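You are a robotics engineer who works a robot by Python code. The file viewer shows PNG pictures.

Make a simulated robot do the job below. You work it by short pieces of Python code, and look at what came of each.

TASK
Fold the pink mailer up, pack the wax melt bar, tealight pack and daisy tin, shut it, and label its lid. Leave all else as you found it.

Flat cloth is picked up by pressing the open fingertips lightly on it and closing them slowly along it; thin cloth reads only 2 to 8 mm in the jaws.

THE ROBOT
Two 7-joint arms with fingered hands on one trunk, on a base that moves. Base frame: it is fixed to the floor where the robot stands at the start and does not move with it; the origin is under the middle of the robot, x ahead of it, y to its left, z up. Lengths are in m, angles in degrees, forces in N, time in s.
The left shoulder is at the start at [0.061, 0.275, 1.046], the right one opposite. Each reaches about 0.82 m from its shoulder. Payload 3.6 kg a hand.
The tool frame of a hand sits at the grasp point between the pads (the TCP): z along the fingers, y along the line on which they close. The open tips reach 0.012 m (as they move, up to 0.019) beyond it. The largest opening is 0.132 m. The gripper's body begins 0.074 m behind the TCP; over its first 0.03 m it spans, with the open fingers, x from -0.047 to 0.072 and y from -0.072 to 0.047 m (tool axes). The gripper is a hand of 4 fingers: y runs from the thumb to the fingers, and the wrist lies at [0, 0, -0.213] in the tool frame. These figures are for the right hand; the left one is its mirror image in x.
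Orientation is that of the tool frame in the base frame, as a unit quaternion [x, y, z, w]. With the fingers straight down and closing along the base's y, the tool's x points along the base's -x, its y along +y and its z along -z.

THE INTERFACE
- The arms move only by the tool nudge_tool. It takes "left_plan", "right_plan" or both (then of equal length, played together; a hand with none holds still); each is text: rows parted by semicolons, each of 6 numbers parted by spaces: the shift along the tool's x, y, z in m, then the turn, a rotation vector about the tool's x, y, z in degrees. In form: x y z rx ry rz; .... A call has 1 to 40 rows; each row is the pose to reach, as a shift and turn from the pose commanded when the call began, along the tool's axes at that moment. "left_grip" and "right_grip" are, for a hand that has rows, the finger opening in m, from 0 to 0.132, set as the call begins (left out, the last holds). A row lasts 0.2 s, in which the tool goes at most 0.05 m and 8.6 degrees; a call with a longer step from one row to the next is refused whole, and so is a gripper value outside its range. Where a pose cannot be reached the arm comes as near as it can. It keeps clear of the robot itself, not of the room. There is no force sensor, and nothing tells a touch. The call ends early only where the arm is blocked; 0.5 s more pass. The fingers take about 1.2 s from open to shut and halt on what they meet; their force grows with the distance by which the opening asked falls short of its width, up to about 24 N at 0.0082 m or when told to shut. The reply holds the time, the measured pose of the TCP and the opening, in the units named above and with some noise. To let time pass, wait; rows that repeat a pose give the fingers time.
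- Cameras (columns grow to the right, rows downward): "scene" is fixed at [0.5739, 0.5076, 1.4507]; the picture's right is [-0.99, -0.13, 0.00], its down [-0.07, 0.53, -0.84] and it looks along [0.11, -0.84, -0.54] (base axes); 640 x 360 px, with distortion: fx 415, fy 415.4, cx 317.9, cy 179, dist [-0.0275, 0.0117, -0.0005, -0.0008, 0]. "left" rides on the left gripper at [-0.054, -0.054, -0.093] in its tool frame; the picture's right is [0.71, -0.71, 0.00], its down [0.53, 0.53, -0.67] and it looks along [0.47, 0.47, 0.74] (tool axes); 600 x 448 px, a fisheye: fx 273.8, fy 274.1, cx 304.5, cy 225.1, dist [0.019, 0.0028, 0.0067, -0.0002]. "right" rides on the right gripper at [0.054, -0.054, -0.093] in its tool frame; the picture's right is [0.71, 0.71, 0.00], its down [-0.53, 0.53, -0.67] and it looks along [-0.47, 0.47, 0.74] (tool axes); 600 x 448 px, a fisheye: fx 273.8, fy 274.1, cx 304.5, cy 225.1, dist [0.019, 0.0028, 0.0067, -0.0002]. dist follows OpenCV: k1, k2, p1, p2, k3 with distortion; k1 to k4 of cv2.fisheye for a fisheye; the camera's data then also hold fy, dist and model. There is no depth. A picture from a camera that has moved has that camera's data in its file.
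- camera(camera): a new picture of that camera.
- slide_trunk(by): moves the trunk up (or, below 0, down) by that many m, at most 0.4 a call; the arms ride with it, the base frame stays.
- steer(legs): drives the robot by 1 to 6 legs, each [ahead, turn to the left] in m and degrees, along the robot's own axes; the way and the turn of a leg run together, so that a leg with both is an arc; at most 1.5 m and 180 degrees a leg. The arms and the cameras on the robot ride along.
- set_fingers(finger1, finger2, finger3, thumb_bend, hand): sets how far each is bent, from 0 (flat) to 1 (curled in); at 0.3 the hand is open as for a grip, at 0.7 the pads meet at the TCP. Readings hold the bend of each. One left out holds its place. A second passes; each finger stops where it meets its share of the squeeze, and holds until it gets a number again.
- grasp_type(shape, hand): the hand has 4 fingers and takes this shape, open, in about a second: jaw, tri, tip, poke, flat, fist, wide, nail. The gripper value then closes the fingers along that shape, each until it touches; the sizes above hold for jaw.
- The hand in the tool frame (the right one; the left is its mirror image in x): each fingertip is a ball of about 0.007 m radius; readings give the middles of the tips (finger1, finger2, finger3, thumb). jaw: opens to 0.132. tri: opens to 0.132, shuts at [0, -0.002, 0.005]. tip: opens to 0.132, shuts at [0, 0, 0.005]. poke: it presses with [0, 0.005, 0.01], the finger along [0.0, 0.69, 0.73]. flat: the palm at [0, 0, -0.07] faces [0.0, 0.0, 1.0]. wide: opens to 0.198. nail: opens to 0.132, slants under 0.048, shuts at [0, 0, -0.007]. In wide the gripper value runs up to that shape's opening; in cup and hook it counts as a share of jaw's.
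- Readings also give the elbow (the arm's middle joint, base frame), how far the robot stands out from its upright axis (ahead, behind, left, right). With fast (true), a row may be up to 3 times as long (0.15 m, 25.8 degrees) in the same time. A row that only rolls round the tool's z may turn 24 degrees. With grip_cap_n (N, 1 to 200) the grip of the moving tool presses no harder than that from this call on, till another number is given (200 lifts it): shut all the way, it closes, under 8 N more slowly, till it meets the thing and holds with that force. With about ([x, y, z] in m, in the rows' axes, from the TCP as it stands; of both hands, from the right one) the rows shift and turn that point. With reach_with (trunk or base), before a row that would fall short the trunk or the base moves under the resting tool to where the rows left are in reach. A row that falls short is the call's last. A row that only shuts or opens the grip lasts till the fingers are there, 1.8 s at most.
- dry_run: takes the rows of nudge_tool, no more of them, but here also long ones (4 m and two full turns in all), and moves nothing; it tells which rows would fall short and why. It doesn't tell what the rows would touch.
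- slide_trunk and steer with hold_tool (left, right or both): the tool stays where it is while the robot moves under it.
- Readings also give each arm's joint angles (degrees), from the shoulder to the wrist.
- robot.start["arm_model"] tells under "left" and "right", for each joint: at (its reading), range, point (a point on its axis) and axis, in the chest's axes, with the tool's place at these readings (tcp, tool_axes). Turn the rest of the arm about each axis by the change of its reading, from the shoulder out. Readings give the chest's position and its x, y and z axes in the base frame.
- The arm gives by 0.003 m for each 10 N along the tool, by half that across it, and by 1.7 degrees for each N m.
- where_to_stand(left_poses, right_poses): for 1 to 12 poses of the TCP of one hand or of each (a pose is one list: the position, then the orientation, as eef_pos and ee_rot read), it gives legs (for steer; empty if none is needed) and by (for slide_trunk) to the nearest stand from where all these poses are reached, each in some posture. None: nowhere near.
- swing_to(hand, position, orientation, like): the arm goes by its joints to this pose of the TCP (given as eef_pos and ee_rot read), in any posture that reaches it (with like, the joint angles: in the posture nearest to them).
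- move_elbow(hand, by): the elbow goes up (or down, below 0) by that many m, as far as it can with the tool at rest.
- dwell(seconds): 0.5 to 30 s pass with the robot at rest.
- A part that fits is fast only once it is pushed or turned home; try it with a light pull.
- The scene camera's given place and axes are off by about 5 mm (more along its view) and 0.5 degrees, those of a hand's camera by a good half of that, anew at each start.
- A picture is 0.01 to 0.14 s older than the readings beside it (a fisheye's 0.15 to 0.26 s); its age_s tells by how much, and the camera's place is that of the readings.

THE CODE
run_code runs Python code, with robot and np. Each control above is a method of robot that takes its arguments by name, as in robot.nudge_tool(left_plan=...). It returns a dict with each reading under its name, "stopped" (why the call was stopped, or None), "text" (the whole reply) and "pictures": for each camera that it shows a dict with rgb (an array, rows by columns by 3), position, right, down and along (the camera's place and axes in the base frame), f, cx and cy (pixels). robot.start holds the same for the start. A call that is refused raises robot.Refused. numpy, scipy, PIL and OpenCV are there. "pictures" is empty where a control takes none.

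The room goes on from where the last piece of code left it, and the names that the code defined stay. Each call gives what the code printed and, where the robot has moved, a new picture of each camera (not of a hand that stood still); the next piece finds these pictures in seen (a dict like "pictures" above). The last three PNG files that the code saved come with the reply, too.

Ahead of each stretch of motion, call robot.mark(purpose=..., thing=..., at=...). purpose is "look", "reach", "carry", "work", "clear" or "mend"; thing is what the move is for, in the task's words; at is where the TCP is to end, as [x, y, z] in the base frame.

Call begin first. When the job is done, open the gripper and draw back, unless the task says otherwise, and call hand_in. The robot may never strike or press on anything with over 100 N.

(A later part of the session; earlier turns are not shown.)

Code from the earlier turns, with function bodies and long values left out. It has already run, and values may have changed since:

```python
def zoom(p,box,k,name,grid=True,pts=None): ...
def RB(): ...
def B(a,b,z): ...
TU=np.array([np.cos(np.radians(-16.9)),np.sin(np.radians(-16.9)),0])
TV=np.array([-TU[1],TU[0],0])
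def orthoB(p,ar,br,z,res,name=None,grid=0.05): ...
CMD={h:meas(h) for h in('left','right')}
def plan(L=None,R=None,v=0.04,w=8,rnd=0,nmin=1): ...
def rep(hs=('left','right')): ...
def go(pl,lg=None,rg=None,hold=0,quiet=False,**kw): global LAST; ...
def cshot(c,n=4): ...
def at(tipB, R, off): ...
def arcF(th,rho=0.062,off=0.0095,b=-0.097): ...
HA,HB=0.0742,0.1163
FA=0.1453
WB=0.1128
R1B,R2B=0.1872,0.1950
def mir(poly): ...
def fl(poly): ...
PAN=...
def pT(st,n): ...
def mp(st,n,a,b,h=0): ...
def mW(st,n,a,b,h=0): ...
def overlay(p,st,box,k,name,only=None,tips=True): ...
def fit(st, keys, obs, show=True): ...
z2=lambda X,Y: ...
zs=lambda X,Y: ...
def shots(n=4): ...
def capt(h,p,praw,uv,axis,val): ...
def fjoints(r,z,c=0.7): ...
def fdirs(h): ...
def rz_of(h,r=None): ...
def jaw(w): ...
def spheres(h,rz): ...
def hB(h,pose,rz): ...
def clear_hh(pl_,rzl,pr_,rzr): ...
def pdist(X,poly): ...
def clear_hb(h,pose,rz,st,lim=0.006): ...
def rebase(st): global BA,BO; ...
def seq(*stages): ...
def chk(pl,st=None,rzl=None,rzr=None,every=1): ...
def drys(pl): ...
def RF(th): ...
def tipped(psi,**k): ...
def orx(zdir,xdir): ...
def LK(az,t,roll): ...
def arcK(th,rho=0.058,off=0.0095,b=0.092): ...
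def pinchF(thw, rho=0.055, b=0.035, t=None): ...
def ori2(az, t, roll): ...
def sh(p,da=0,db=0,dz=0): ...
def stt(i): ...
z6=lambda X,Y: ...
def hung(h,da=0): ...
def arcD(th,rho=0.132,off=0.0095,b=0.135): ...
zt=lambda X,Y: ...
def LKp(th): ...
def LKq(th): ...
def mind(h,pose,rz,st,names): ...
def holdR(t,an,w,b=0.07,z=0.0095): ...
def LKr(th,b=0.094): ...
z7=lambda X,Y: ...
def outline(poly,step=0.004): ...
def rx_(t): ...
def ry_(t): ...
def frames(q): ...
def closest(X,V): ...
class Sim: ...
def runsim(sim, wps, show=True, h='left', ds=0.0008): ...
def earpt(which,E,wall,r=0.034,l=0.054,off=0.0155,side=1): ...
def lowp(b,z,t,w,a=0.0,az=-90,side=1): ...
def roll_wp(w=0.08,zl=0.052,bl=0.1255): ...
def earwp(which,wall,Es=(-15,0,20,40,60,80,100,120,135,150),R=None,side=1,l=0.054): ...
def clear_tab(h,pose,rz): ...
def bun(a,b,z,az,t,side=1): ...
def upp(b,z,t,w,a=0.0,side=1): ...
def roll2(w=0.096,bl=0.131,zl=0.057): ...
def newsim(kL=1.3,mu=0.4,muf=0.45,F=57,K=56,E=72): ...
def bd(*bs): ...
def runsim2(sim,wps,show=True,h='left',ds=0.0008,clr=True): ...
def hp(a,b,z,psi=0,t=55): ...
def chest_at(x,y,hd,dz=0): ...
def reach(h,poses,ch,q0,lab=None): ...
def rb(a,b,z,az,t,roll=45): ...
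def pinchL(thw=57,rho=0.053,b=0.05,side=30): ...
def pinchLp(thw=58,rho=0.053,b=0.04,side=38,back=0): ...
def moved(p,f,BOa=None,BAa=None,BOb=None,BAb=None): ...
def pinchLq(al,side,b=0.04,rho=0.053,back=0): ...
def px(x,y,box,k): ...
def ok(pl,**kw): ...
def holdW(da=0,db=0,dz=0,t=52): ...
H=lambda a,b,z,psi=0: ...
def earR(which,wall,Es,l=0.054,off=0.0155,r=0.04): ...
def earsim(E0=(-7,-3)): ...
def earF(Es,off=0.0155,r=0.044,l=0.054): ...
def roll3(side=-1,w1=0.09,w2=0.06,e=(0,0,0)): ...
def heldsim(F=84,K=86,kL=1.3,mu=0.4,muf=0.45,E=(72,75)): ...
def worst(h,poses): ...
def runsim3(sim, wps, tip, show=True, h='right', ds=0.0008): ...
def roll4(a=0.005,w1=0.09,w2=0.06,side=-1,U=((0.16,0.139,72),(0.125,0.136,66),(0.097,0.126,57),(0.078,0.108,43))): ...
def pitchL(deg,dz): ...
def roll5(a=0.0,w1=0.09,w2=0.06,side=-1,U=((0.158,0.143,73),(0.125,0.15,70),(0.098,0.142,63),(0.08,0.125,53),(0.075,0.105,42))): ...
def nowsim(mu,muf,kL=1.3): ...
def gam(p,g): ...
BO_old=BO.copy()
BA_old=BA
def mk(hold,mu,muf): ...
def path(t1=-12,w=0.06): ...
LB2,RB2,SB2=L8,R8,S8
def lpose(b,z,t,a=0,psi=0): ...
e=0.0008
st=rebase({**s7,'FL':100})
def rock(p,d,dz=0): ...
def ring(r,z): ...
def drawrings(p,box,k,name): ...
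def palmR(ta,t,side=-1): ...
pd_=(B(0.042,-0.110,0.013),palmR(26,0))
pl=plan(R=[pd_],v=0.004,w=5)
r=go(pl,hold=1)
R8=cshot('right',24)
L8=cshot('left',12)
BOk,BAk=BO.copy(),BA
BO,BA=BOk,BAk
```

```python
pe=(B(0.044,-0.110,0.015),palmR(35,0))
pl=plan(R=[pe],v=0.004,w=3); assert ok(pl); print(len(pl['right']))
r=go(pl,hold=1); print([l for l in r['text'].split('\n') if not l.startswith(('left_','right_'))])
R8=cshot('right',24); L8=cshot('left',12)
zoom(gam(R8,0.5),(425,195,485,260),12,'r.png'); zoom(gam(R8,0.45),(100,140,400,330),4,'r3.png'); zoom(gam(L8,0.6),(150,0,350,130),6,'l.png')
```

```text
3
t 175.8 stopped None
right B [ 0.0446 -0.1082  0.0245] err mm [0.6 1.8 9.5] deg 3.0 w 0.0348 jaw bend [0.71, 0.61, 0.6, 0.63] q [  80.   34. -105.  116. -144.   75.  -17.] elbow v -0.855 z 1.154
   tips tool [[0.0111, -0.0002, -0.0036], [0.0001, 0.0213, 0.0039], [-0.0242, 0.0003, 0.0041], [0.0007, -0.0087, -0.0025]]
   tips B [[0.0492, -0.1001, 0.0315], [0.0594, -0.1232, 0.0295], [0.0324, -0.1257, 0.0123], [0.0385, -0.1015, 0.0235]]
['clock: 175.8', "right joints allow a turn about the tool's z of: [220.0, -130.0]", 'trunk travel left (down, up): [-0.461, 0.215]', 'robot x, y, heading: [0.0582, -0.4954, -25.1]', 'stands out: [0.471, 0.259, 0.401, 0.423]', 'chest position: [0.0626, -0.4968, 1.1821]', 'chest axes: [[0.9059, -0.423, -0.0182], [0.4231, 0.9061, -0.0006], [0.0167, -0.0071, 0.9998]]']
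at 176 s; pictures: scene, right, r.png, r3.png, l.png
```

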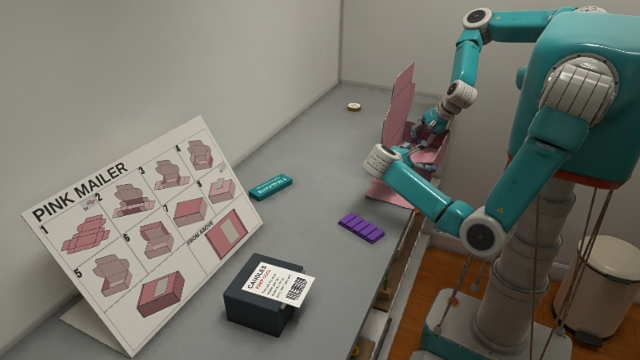

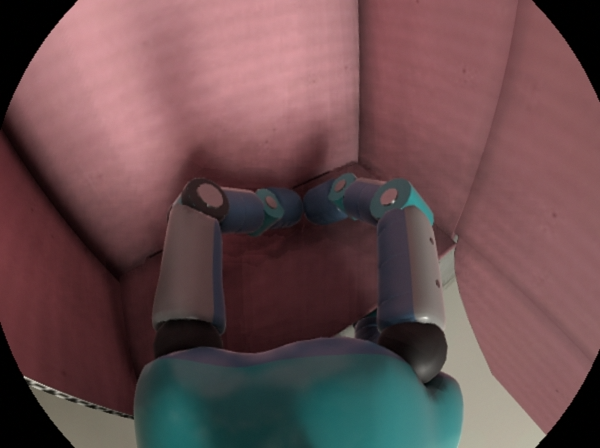

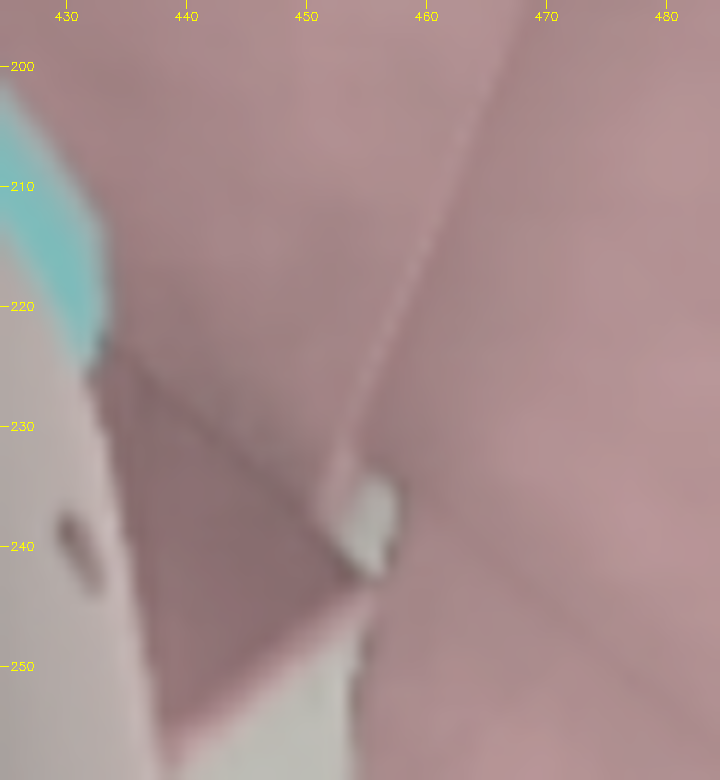

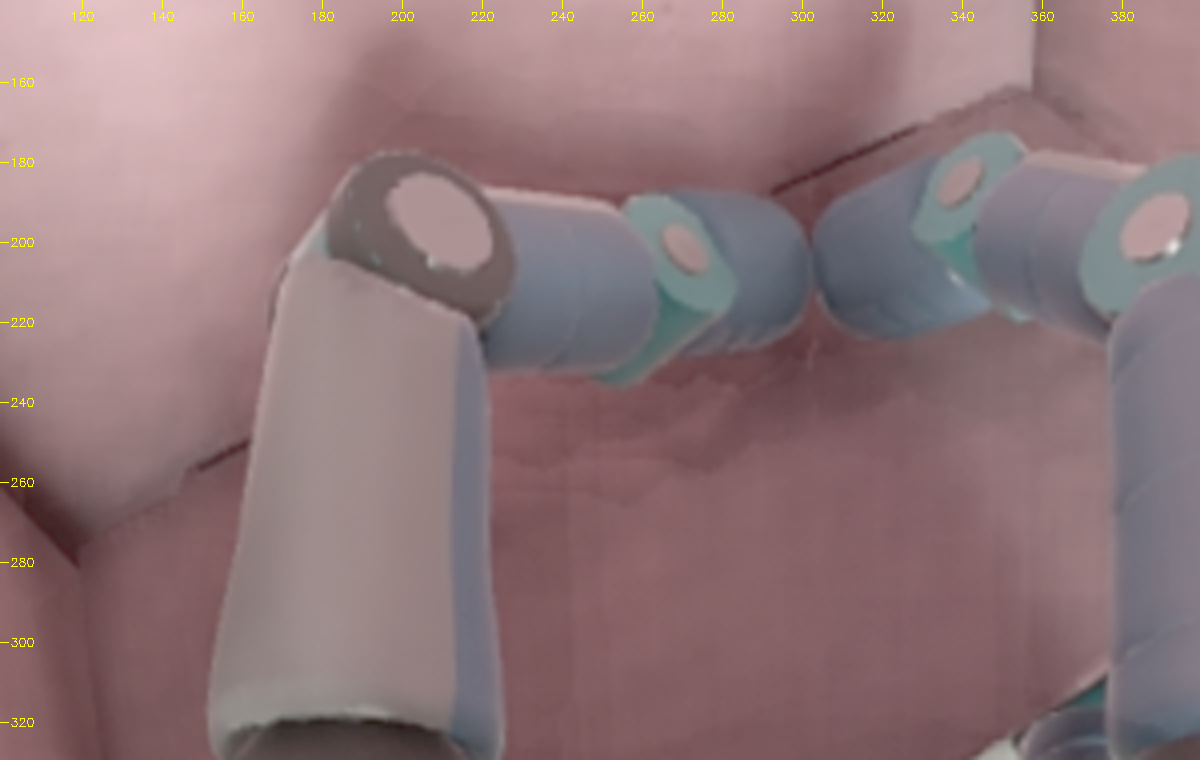

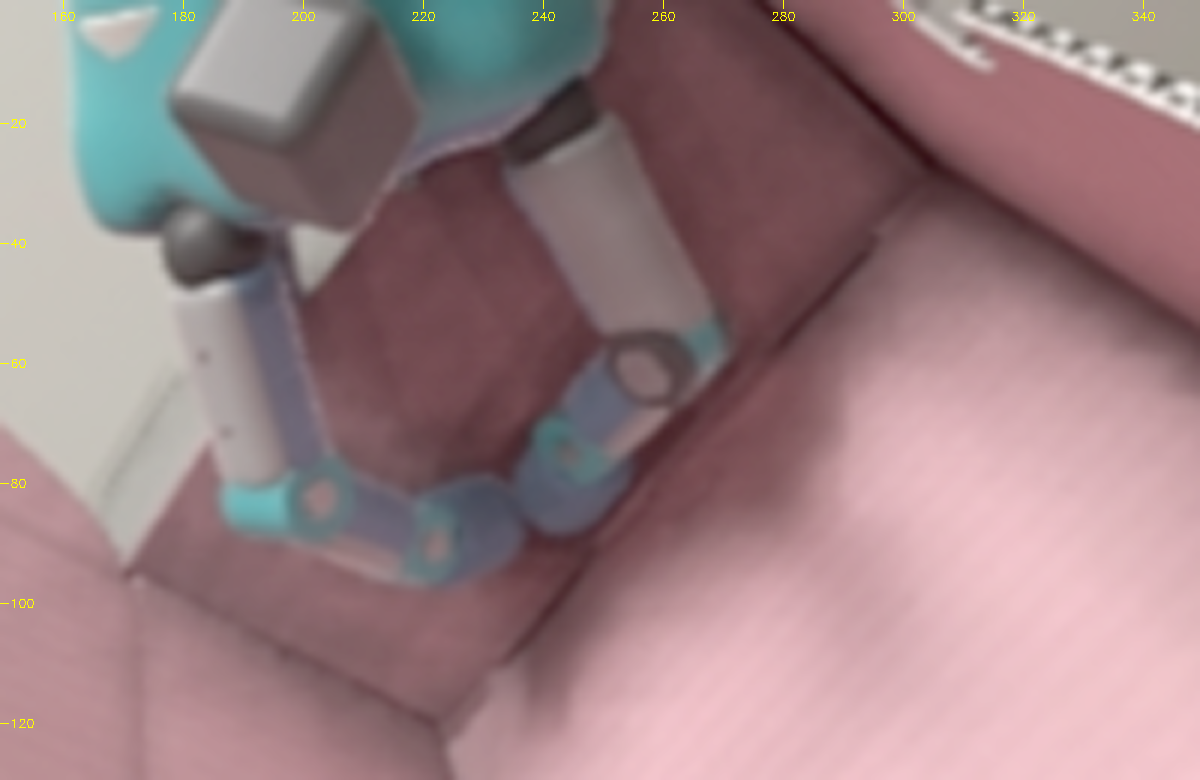

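```python
pl=plan(R=[sh(CMD['right'],0,-0.002,0)],v=0.004,w=3); assert ok(pl)
robot.mark(purpose='work',thing='press the right inner wall of the pink mailer out until its tabs drop in',at=list(map(float,pl['right'][-1][0])))
r=go(pl,rg=0.0,hold=2); print([l for l in r['text'].split('\n') if not l.startswith(('left_','right_'))])
R8=cshot('right',24); L8=cshot('left',12)
zoom(gam(R8,0.5),(425,195,485,260),12,'r.png'); zoom(gam(R8,0.45),(100,140,400,330),4,'r3.png'); zoom(gam(L8,0.6),(150,0,350,130),6,'l.png')
```

```text
t 177.1 stopped None
right B [ 0.0446 -0.1111  0.0243] err mm [0.6 0.9 9.3] deg 3.2 w 0.0281 jaw bend [0.72, 0.66, 0.63, 0.65] q [  80.   34. -105.  116. -144.   76.  -17.] elbow v -0.854 z 1.150
   tips tool [[0.0095, 0.0006, -0.0026], [-0.0001, 0.0151, 0.0019], [-0.0191, -0.0005, 0.0026], [0.0001, -0.0065, -0.003]]
   tips B [[0.0493, -0.1047, 0.0302], [0.0544, -0.1219, 0.0286], [0.0341, -0.1243, 0.015], [0.0392, -0.1064, 0.0243]]
['clock: 177.1', "right joints allow a turn about the tool's z of: [220.0, -130.0]", 'trunk travel left (down, up): [-0.461, 0.215]', 'robot x, y, heading: [0.0582, -0.4954, -25.1]', 'stands out: [0.47, 0.259, 0.401, 0.423]', 'chest position: [0.0633, -0.4949, 1.1804]', 'chest axes: [[0.9059, -0.423, -0.0182], [0.4231, 0.9061, -0.0007], [0.0168, -0.007, 0.9998]]']
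at 177 s; pictures: scene, right, r.png, r3.png, l.png
```

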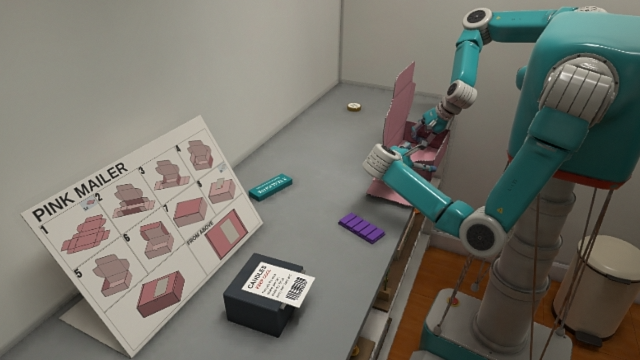

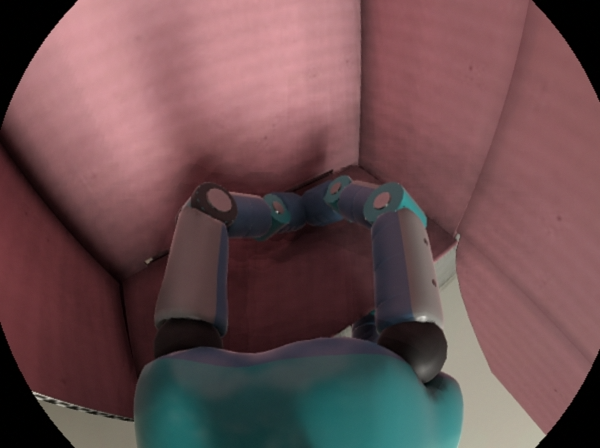

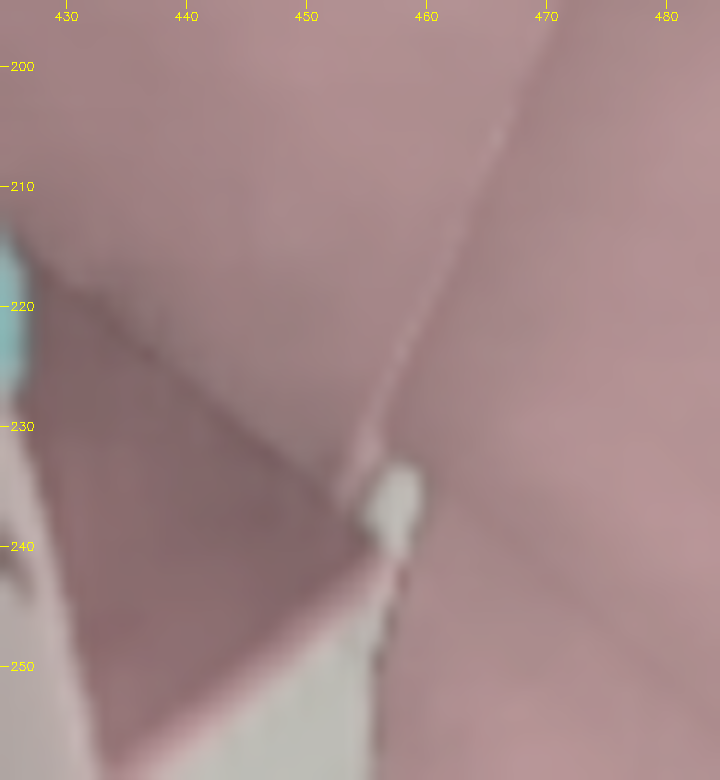

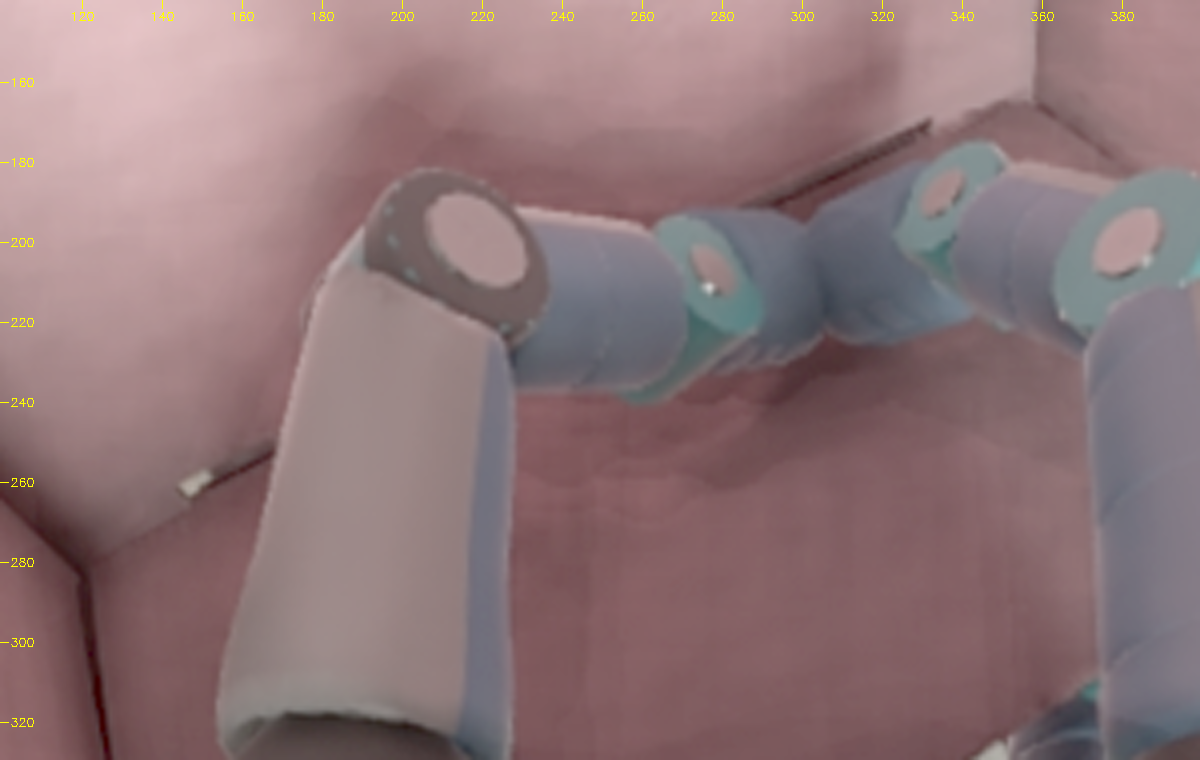

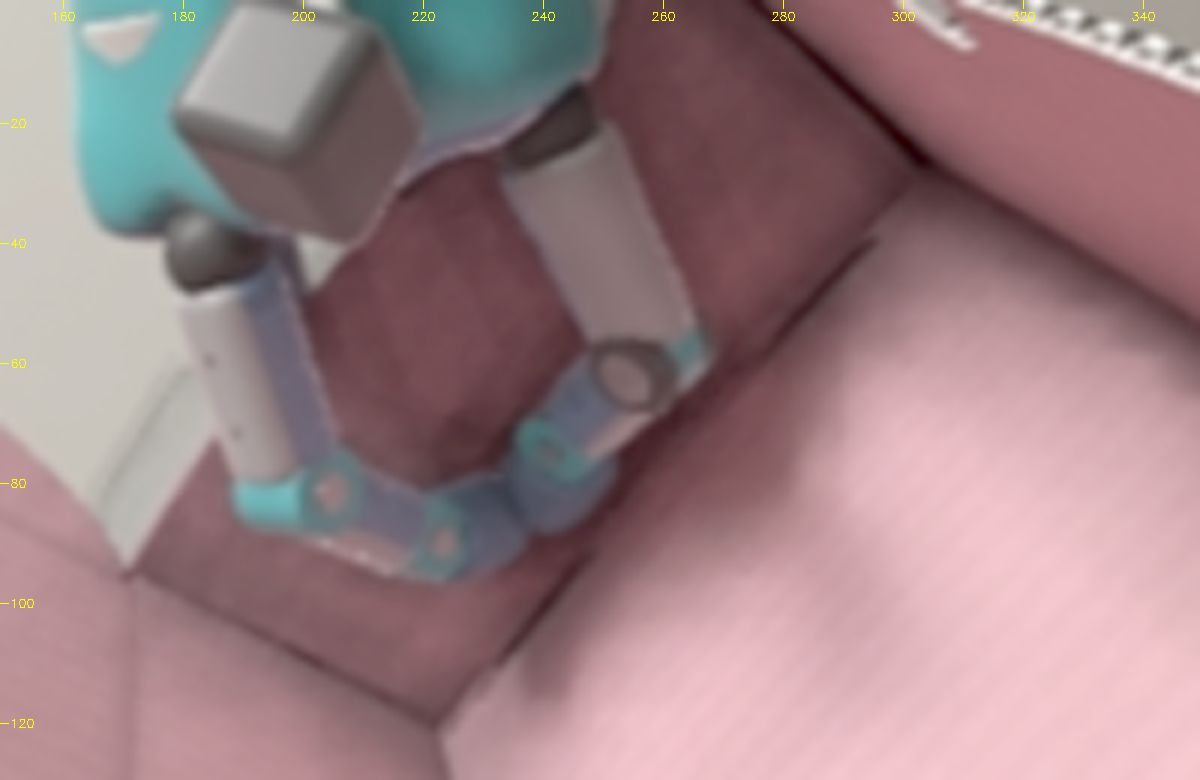

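```python
R8=cshot('right',40)
zoom(gam(R8,0.5),(112,240,182,290),16,'r.png'); zoom(gam(R8,0.45),(280,152,370,198),13,'r2.png')
S8=cshot('scene',10); zoom(gam(S8,0.7),(345,50,475,220),6,'z.png')
```

```text
at 177 s; pictures: r.png, r2.png, z.png
```

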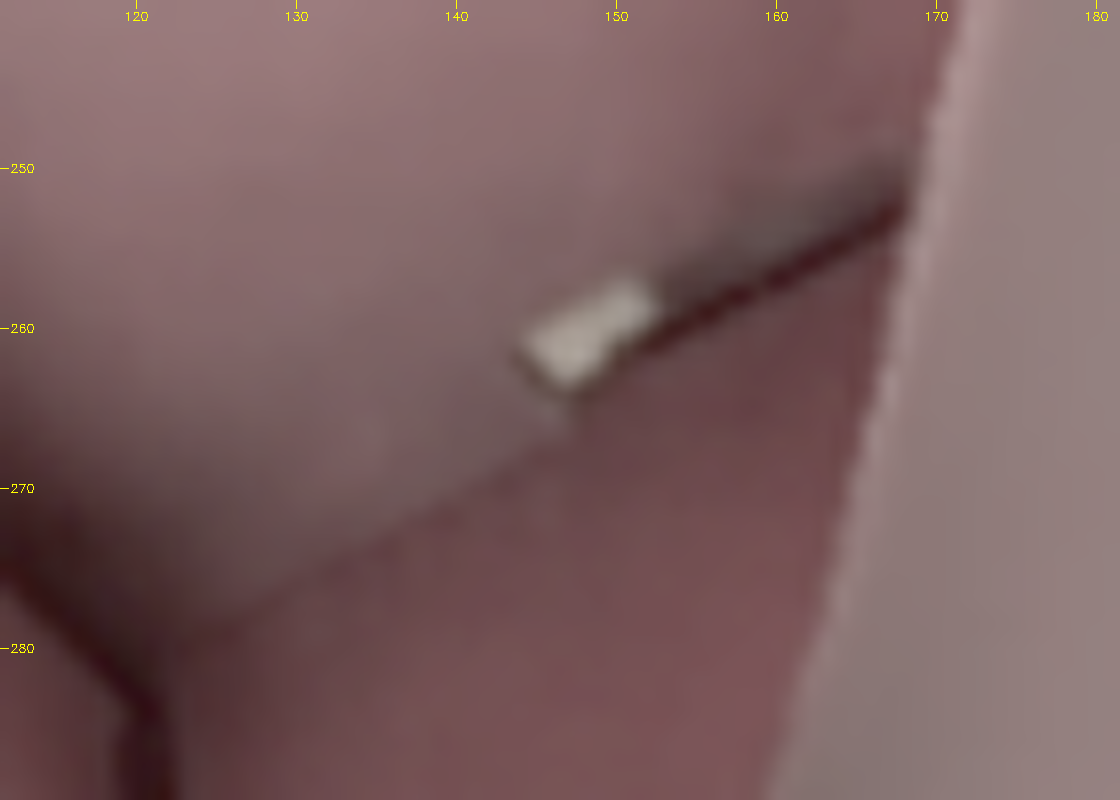

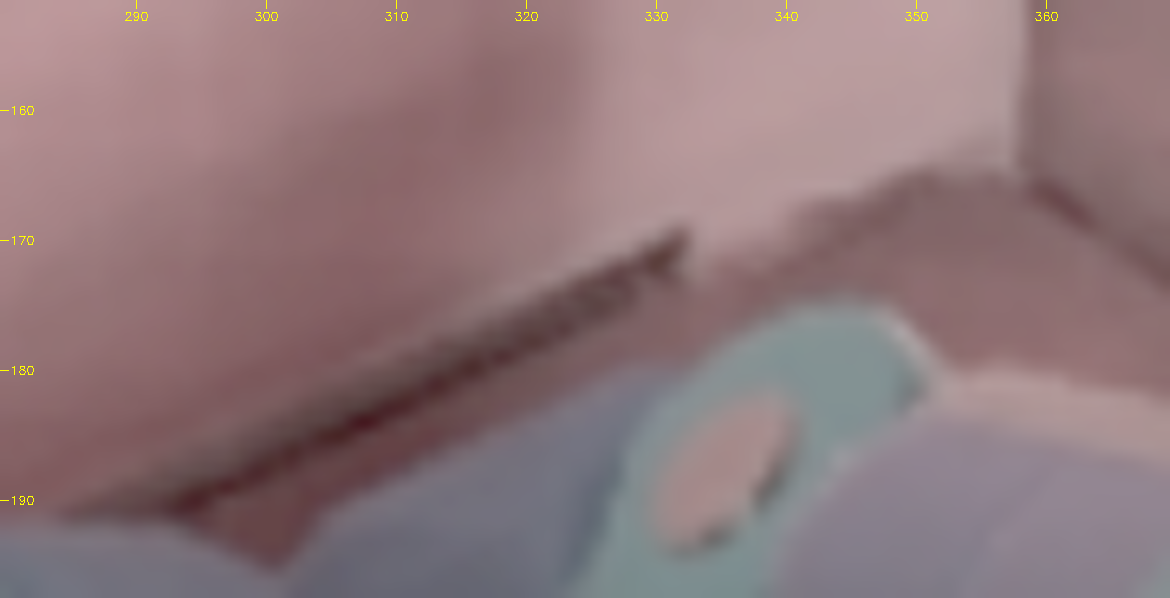

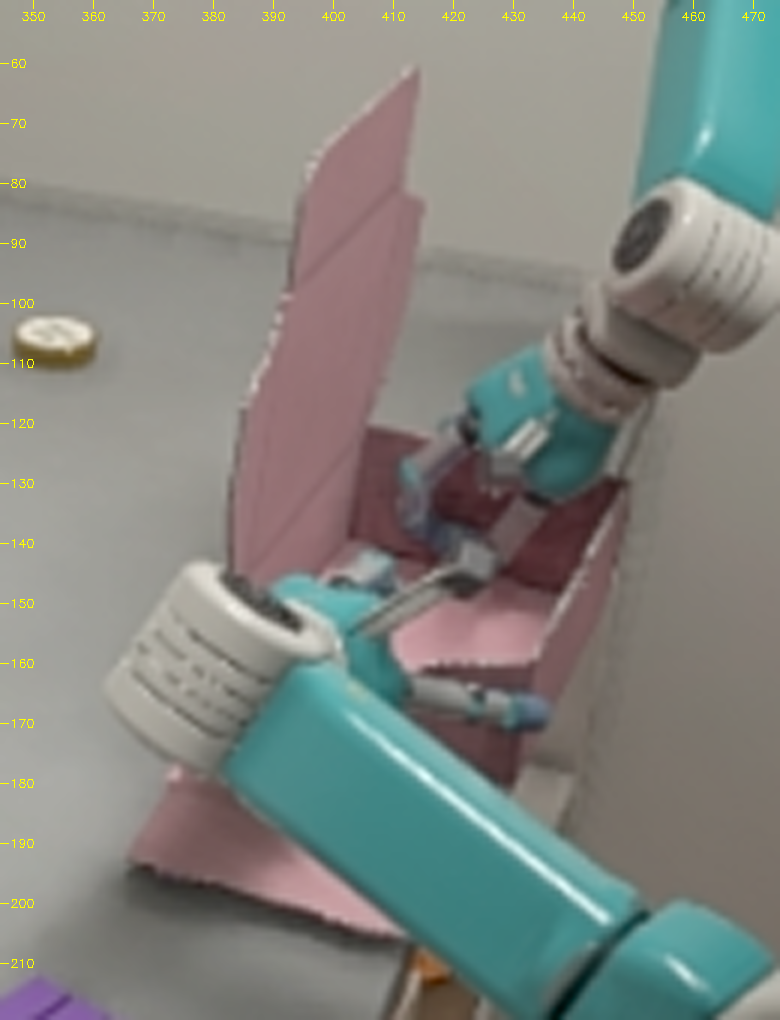

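```python
pl=plan(R=[sh(CMD['right'],0,0,-0.005)],v=0.003,w=3); assert ok(pl)
r=go(pl,hold=1); print([l for l in r['text'].split('\n') if not l.startswith(('left_','right_'))])
R8=cshot('right',40)
zoom(gam(R8,0.5),(112,240,182,290),16,'r.png'); zoom(gam(R8,0.45),(280,152,370,198),13,'r2.png'); zoom(gam(R8,0.5),(425,195,485,260),12,'r3.png')
```

```text
t 177.8 stopped None
right B [ 0.0446 -0.1107  0.022 ] err mm [ 0.6  1.3 12. ] deg 3.4 w 0.0281 jaw bend [0.72, 0.66, 0.63, 0.65] q [  80.   34. -105.  116. -144.   75.  -18.] elbow v -0.857 z 1.150
   tips tool [[0.0095, 0.0006, -0.0026], [0.0003, 0.0171, 0.0023], [-0.0191, -0.0005, 0.0026], [0.0001, -0.0065, -0.003]]
   tips B [[0.0494, -0.1044, 0.0278], [0.0561, -0.1226, 0.0268], [0.0341, -0.124, 0.0128], [0.0392, -0.106, 0.022]]
['clock: 177.8', "right joints allow a turn about the tool's z of: [220.0, -130.0]", 'trunk travel left (down, up): [-0.461, 0.215]', 'robot x, y, heading: [0.0582, -0.4954, -25.1]', 'stands out: [0.469, 0.259, 0.401, 0.423]', 'chest position: [0.0628, -0.4948, 1.1805]', 'chest axes: [[0.9059, -0.423, -0.0177], [0.4231, 0.9061, -0.0007], [0.0163, -0.0069, 0.9998]]']
at 178 s; pictures: scene, r.png, r2.png, r3.png
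```

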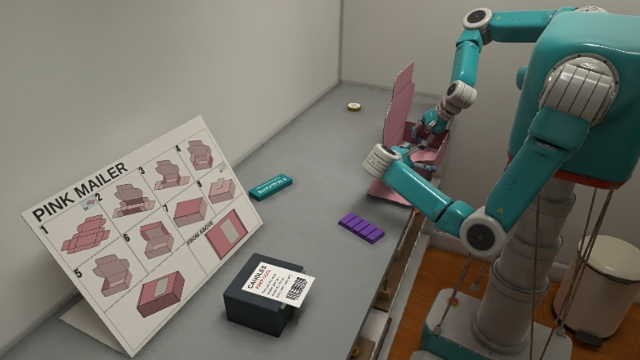

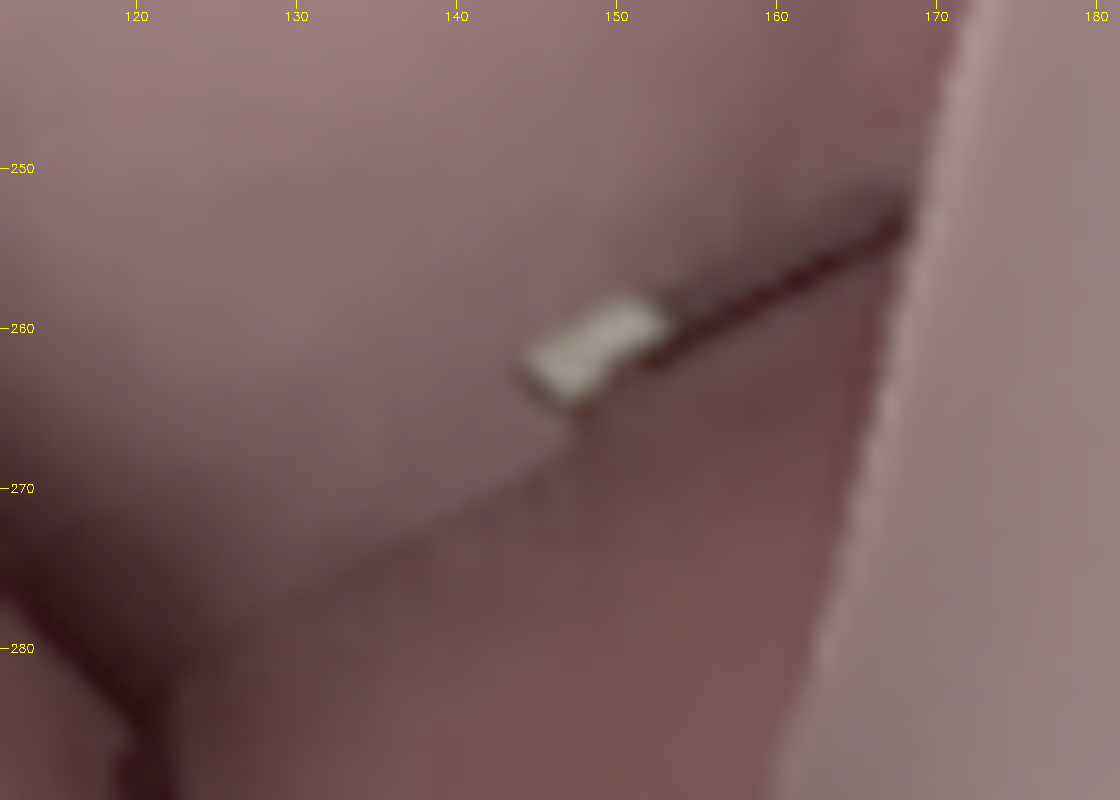

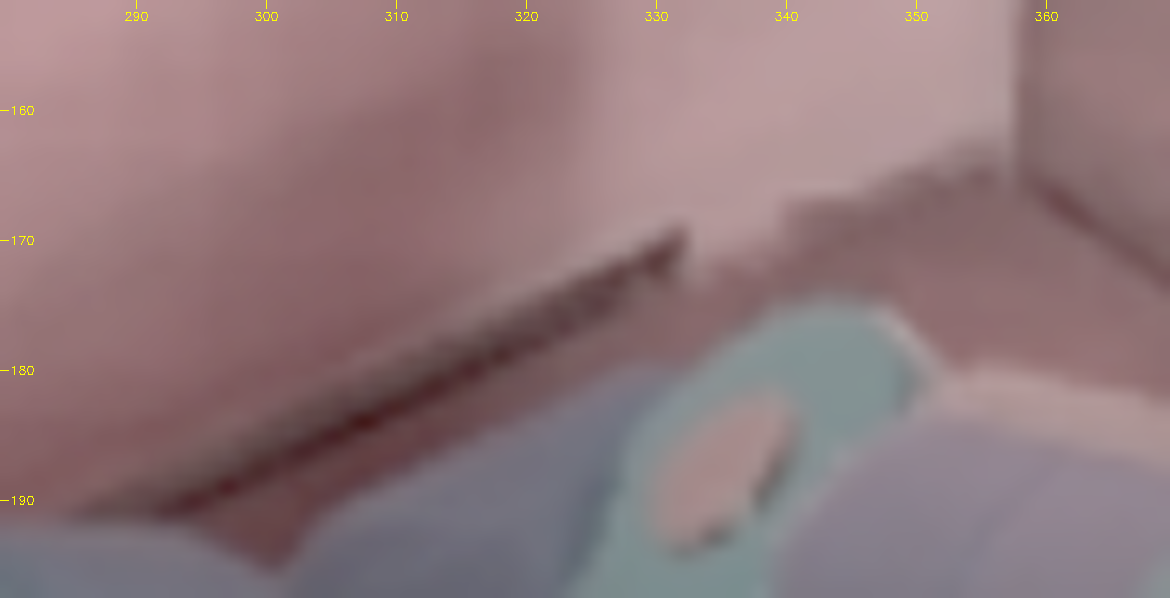

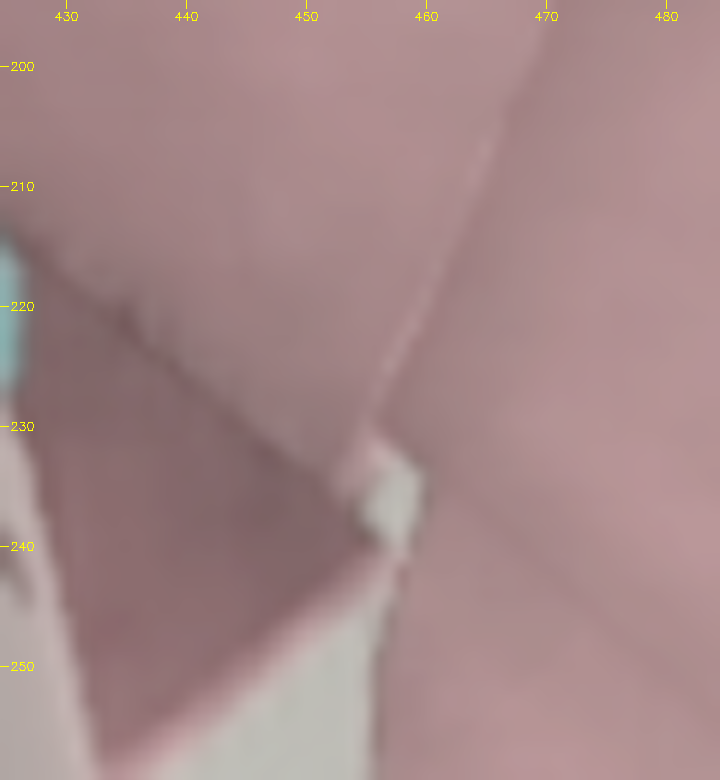

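```python
pu=(B(0.0445,-0.111,0.021),palmR(32,0))
pl=plan(R=[pu],v=0.006,w=3); assert ok(pl)
robot.mark(purpose='work',thing='check that the right wall of the pink mailer holds',at=list(map(float,B(0.012,-0.113,0.062))))
r=go(pl)
pv=(B(0.03,-0.112,0.045),palmR(20,0)); pw=(B(0.012,-0.113,0.062),palmR(0,0))
pl=plan(R=[pv,pw],v=0.015,w=7); assert ok(pl)
r=go(pl,rg=0.06); rep(('left',))
S,L,R=shots(10)
zoom(gam(R,0.6),(90,110,510,300),3,'r.png'); zoom(gam(S,0.7),(345,50,475,220),6,'z.png')
```

```text
t 178.7 stopped None
right B [ 0.0451 -0.1104  0.0235] err mm [0.6 0.6 2.5] deg 1.7 w 0.0281 jaw bend [0.72, 0.66, 0.63, 0.65] q [  80.   34. -105.  116. -142.   74.  -18.] elbow v -0.859 z 1.156
   tips tool [[0.0095, 0.0006, -0.0026], [-0.0003, 0.0163, 0.0017], [-0.0191, -0.0005, 0.0026], [0.0001, -0.0062, -0.002]]
   tips B [[0.05, -0.104, 0.0293], [0.0556, -0.1221, 0.0281], [0.0344, -0.1236, 0.0144], [0.0404, -0.1059, 0.0229]]
t 180.2 stopped None
right B [ 0.0122 -0.1123  0.0611] err mm [ 0.2  0.7 -0.9] deg 0.4 w 0.0682 jaw bend [0.48, 0.5, 0.46, 0.51] q [ 86.  40. -97. 108. -96.  66. -48.] elbow v -0.874 z 1.196
   tips tool [[0.043, -0.0005, 0.0057], [0.0, 0.04, 0.0055], [-0.047, 0.0002, 0.0042], [0.0002, -0.0378, 0.0054]]
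   tips B [[0.0421, -0.0814, 0.0553], [0.0406, -0.1405, 0.0557], [-0.0207, -0.1459, 0.057], [-0.0145, -0.0856, 0.0556]]
t 180.2 stopped None
left B [0.0009 0.1015 0.0513] err mm [ 0.9  1.5 -0.7] deg 0.3 w 0.0677 fingers bend [0.6, 0.28, 0.74, 0.33] q [  10.   12.   -6.  100. -103.   88. -160.] elbow v -0.132 z 0.884
   tips tool [[-0.0228, -0.0004, 0.0061], [0.0004, 0.0741, 0.0048], [0.0017, -0.0002, 0.0006], [-0.0004, -0.0796, 0.0022]]
   tips B [[0.0005, 0.0864, 0.0694], [0.075, 0.0972, 0.0486], [0.0007, 0.1017, 0.0495], [-0.0787, 0.0996, 0.051]]
at 181 s; pictures: scene, right, left, r.png, z.png
```

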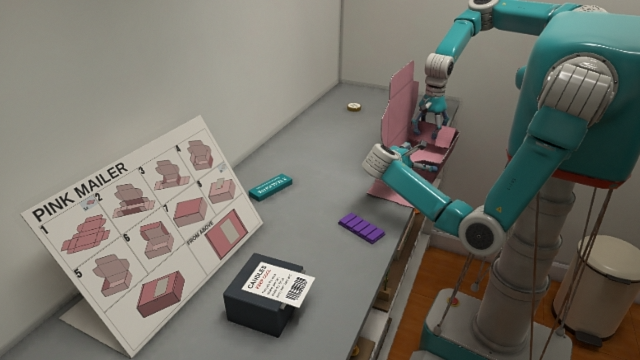

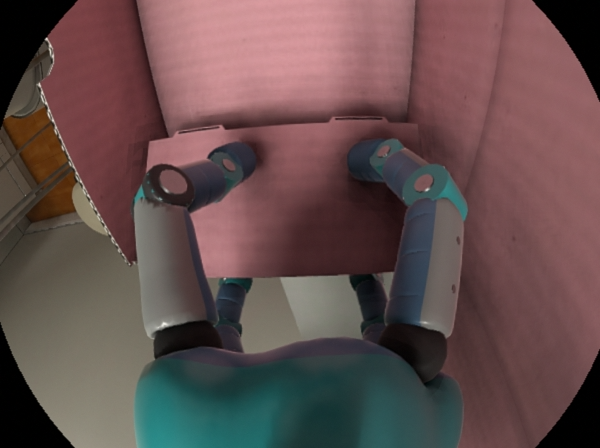

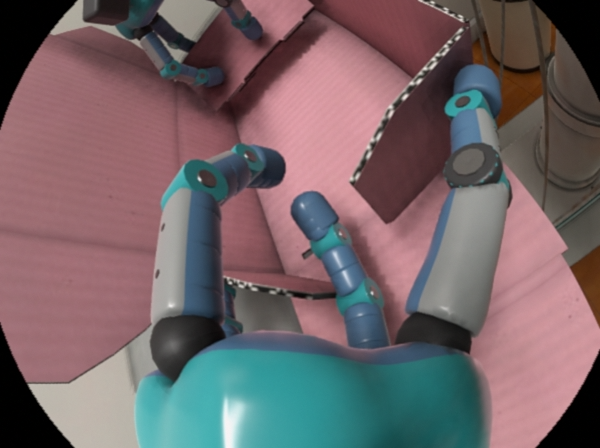

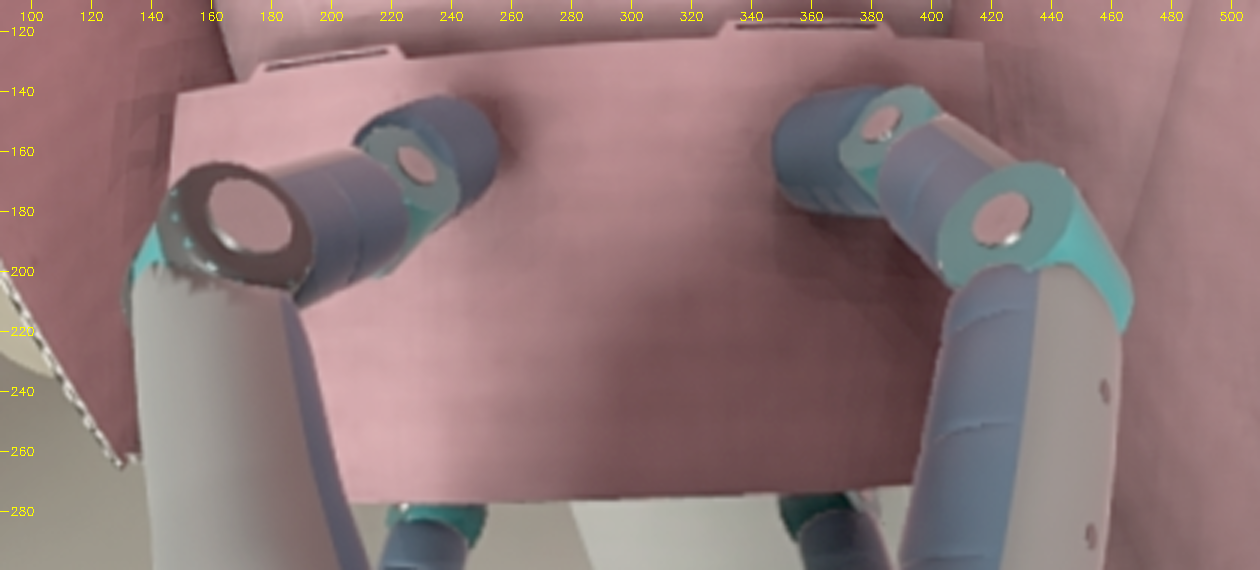

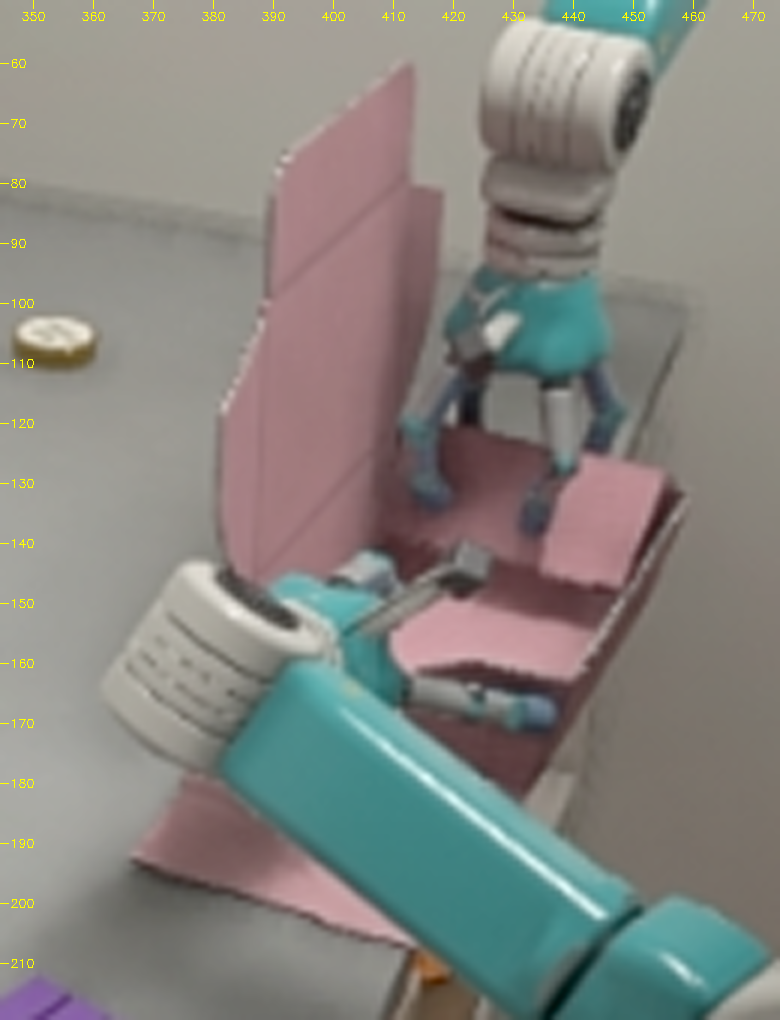

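```python
R8,L8,S8=R,L,S
zoom(gam(L8,0.7),(150,0,490,300),3,'l.png'); zoom(gam(R8,0.7),(0,0,600,300),2,'r.png')
```

```text
at 181 s; pictures: l.png, r.png
```

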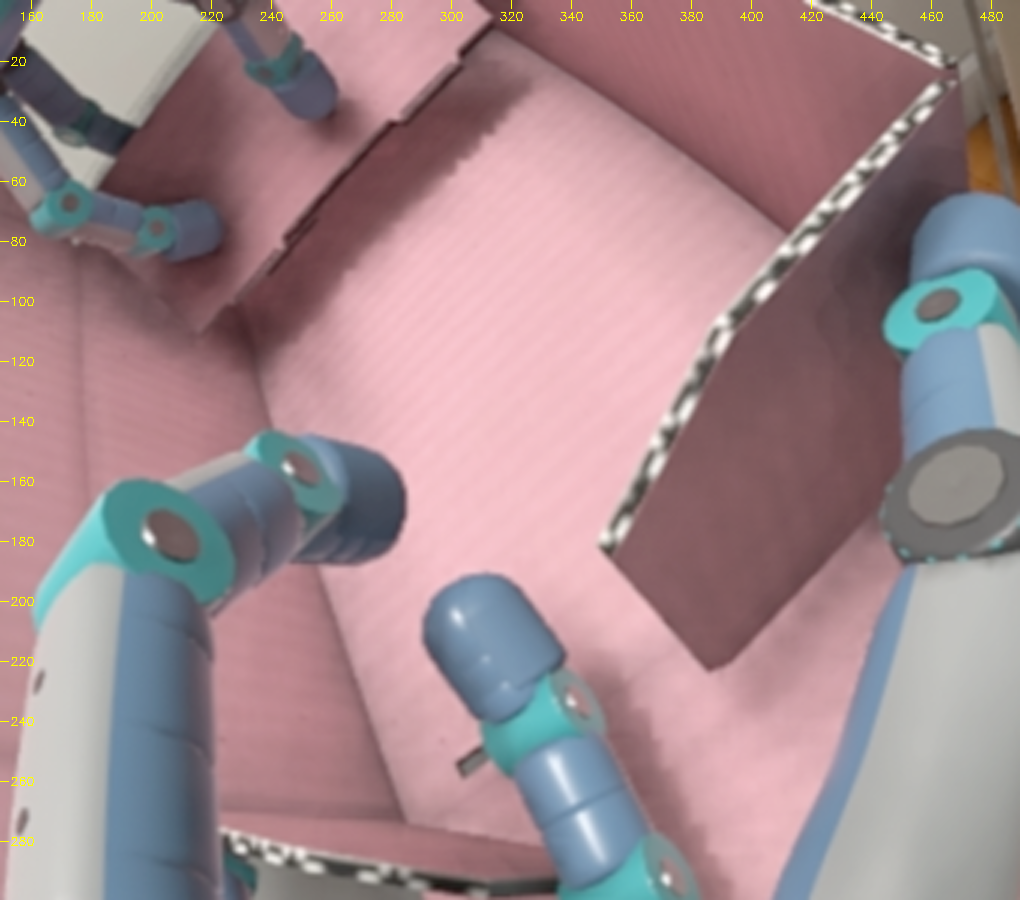

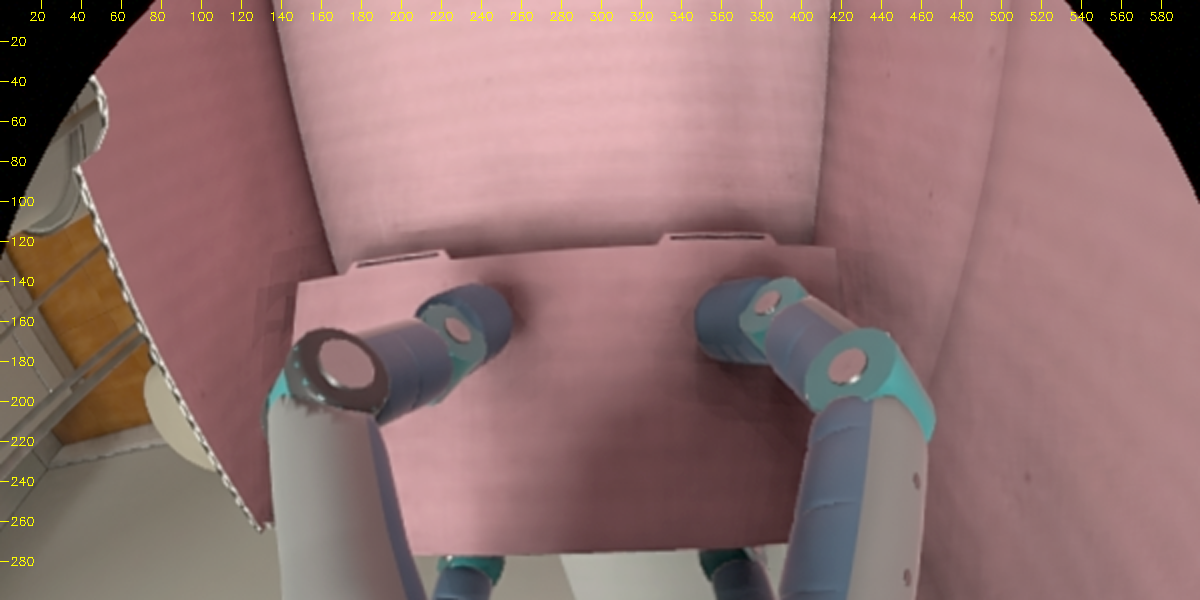

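```python
R2B=0.1932; IB=0.262
for nm,sg in(('R',-1),('L',1)):
    p_=PAN['S'+nm]; PAN['S'+nm]=(p_[0],p_[1],p_[2],[(0.0715,sg*R1B),(0.0715,sg*R2B),(-0.0715,sg*R2B),(-0.0715,sg*R1B)])
    p_=PAN['I'+nm]; PAN['I'+nm]=(p_[0],(0,sg*R2B),p_[2],[(0.0715,sg*R2B),(0.0686,sg*IB),(-0.0686,sg*IB),(-0.0715,sg*R2B)])
hl=((-.07,-R2B),(.07,-R2B))
obsR=[(R8,'IR',-0.0686,-IB,(149,141)),(R8,'IR',0.0686,-IB,(417,124)),(R8,'IR',*hl,(215,277)),(R8,'IR',*hl,(385,272)),
(R8,'F',-FA,-WB,(130,265)),(R8,'F',(-FA,-.1),(-FA,.1),(40,88)),(R8,'K',(FA,-.1),(FA,.1),(503,20)),(R8,'K',(FA,-.1),(FA,.1),(470,178)),
(R8,'base',(-HA+e,-.1),(-HA+e,.1),(136,5)),(R8,'base',(-HA+e,-.1),(-HA+e,.1),(167,132)),(R8,'base',(HA-e,-.1),(HA-e,.1),(414,5)),(R8,'base',(HA-e,-.1),(HA-e,.1),(407,115))]
obsL=[(L8,'IR',0.0686,-IB,(217,110.5)),(L8,'IR',-0.0686,-IB,(314,7)),(L8,'base',0.055,0.1099,(303,256)),(L8,'base',0.055,-0.1099,(239,91)),
(L8,'base',HA-e,WB-.001,(285,273)),(L8,'base',(HA-e,-.1),(HA-e,.1),(236,125)),(L8,'base',(-HA+e,-.1),(-HA+e,.1),(410,76)),(L8,'base',(-HA+e,-.1),(-HA+e,.1),(320,13)),(L8,'K',(FA,-.1),(FA,.1),(178,150)),(L8,'F',-FA,WB,(467,22)),(L8,'FL',-0.1278,0.1829,(351,182))]
obsS=[(S8,'IL',0.0686,IB,(366.5,192.5)),(S8,'IL',-0.0686,IB,(413.5,207.5))]
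s0={**st,'F':85,'K':89,'OR':87,'SR':50,'IR':90,'FL':85}
for o in(obsR,obsL,obsR+obsL+obsS):
    s9=fit(s0,['a','b','yaw','F','K','OR','SR','IR','FL'],o)
overlay(S8,s9,(340,50,480,230),5,'z.png')
st=rebase(s9); print('centre u,v',BO@TU,BO@TV,np.degrees(BA)); rep()
for b_ in(-0.116,0,0.116,0.263): print('table edge a at b',b_,round((0.53-B(0,b_,0)@TU)/((RB()@np.array([1.,0,0]))@TU),4))
```

```text
{'a': -0.0024, 'b': -0.0186, 'yaw': 3.2, 'F': 77.9, 'K': 85.8, 'OR': 93.1, 'SR': 1.8, 'IR': 123.3, 'FL': 85.0} res [2.6 1.6 1.9 2.5 1.2 0.9 1.3 1.5 2.  2.4 0.9 2.8]
{'a': -0.0035, 'b': -0.0151, 'yaw': 2.8, 'F': 79.5, 'K': 88.8, 'OR': 88.2, 'SR': 47.2, 'IR': 87.0, 'FL': 73.4} res [1.1 2.3 4.4 2.5 3.  1.1 0.9 1.8 0.  8.8 3.7]
{'a': -0.0029, 'b': -0.0154, 'yaw': 3.1, 'F': 79.6, 'K': 85.6, 'OR': 91.5, 'SR': 1.5, 'IR': 127.6, 'FL': 73.1} res [ 2.   2.1  3.1  3.5  4.1  0.6  1.   1.9  1.5  1.8  1.4  3.5  2.1  4.4
  4.2  2.6  2.9  0.5  0.6  0.8  2.6 10.1  2.7  1.3  0.9]
centre u,v 0.5694640822682784 -0.5284500352385844 -23.050993587112895
t 180.2 stopped None
left B [0.0102 0.1166 0.0513] err mm [ 1.   1.5 -0.7] deg 0.3 w 0.0677 fingers bend [0.6, 0.28, 0.74, 0.33] q [  10.   12.   -6.  100. -103.   88. -160.] elbow v -0.132 z 0.884
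   tips tool [[-0.0228, -0.0004, 0.0061], [0.0004, 0.0741, 0.0048], [0.0017, -0.0002, 0.0006], [-0.0004, -0.0796, 0.0022]]
   tips B [[0.009, 0.1014, 0.0694], [0.084, 0.1082, 0.0486], [0.01, 0.1168, 0.0495], [-0.0694, 0.1189, 0.051]]
right B [ 0.0098 -0.0976  0.0611] err mm [ 0.2  0.7 -0.9] deg 0.4 w 0.0682 jaw bend [0.48, 0.5, 0.46, 0.51] q [ 86.  40. -97. 108. -96.  66. -48.] elbow v -0.874 z 1.196
   tips tool [[0.043, -0.0005, 0.0057], [0.0, 0.04, 0.0055], [-0.047, 0.0002, 0.0042], [0.0002, -0.0378, 0.0054]]
   tips B [[0.0414, -0.0684, 0.0553], [0.0367, -0.1272, 0.0557], [-0.0249, -0.1293, 0.057], [-0.0154, -0.0694, 0.0556]]
table edge a at b -0.116 -0.0272
table edge a at b 0 -0.0397
table edge a at b 0.116 -0.0522
table edge a at b 0.263 -0.068
at 181 s; pictures: z.png
```

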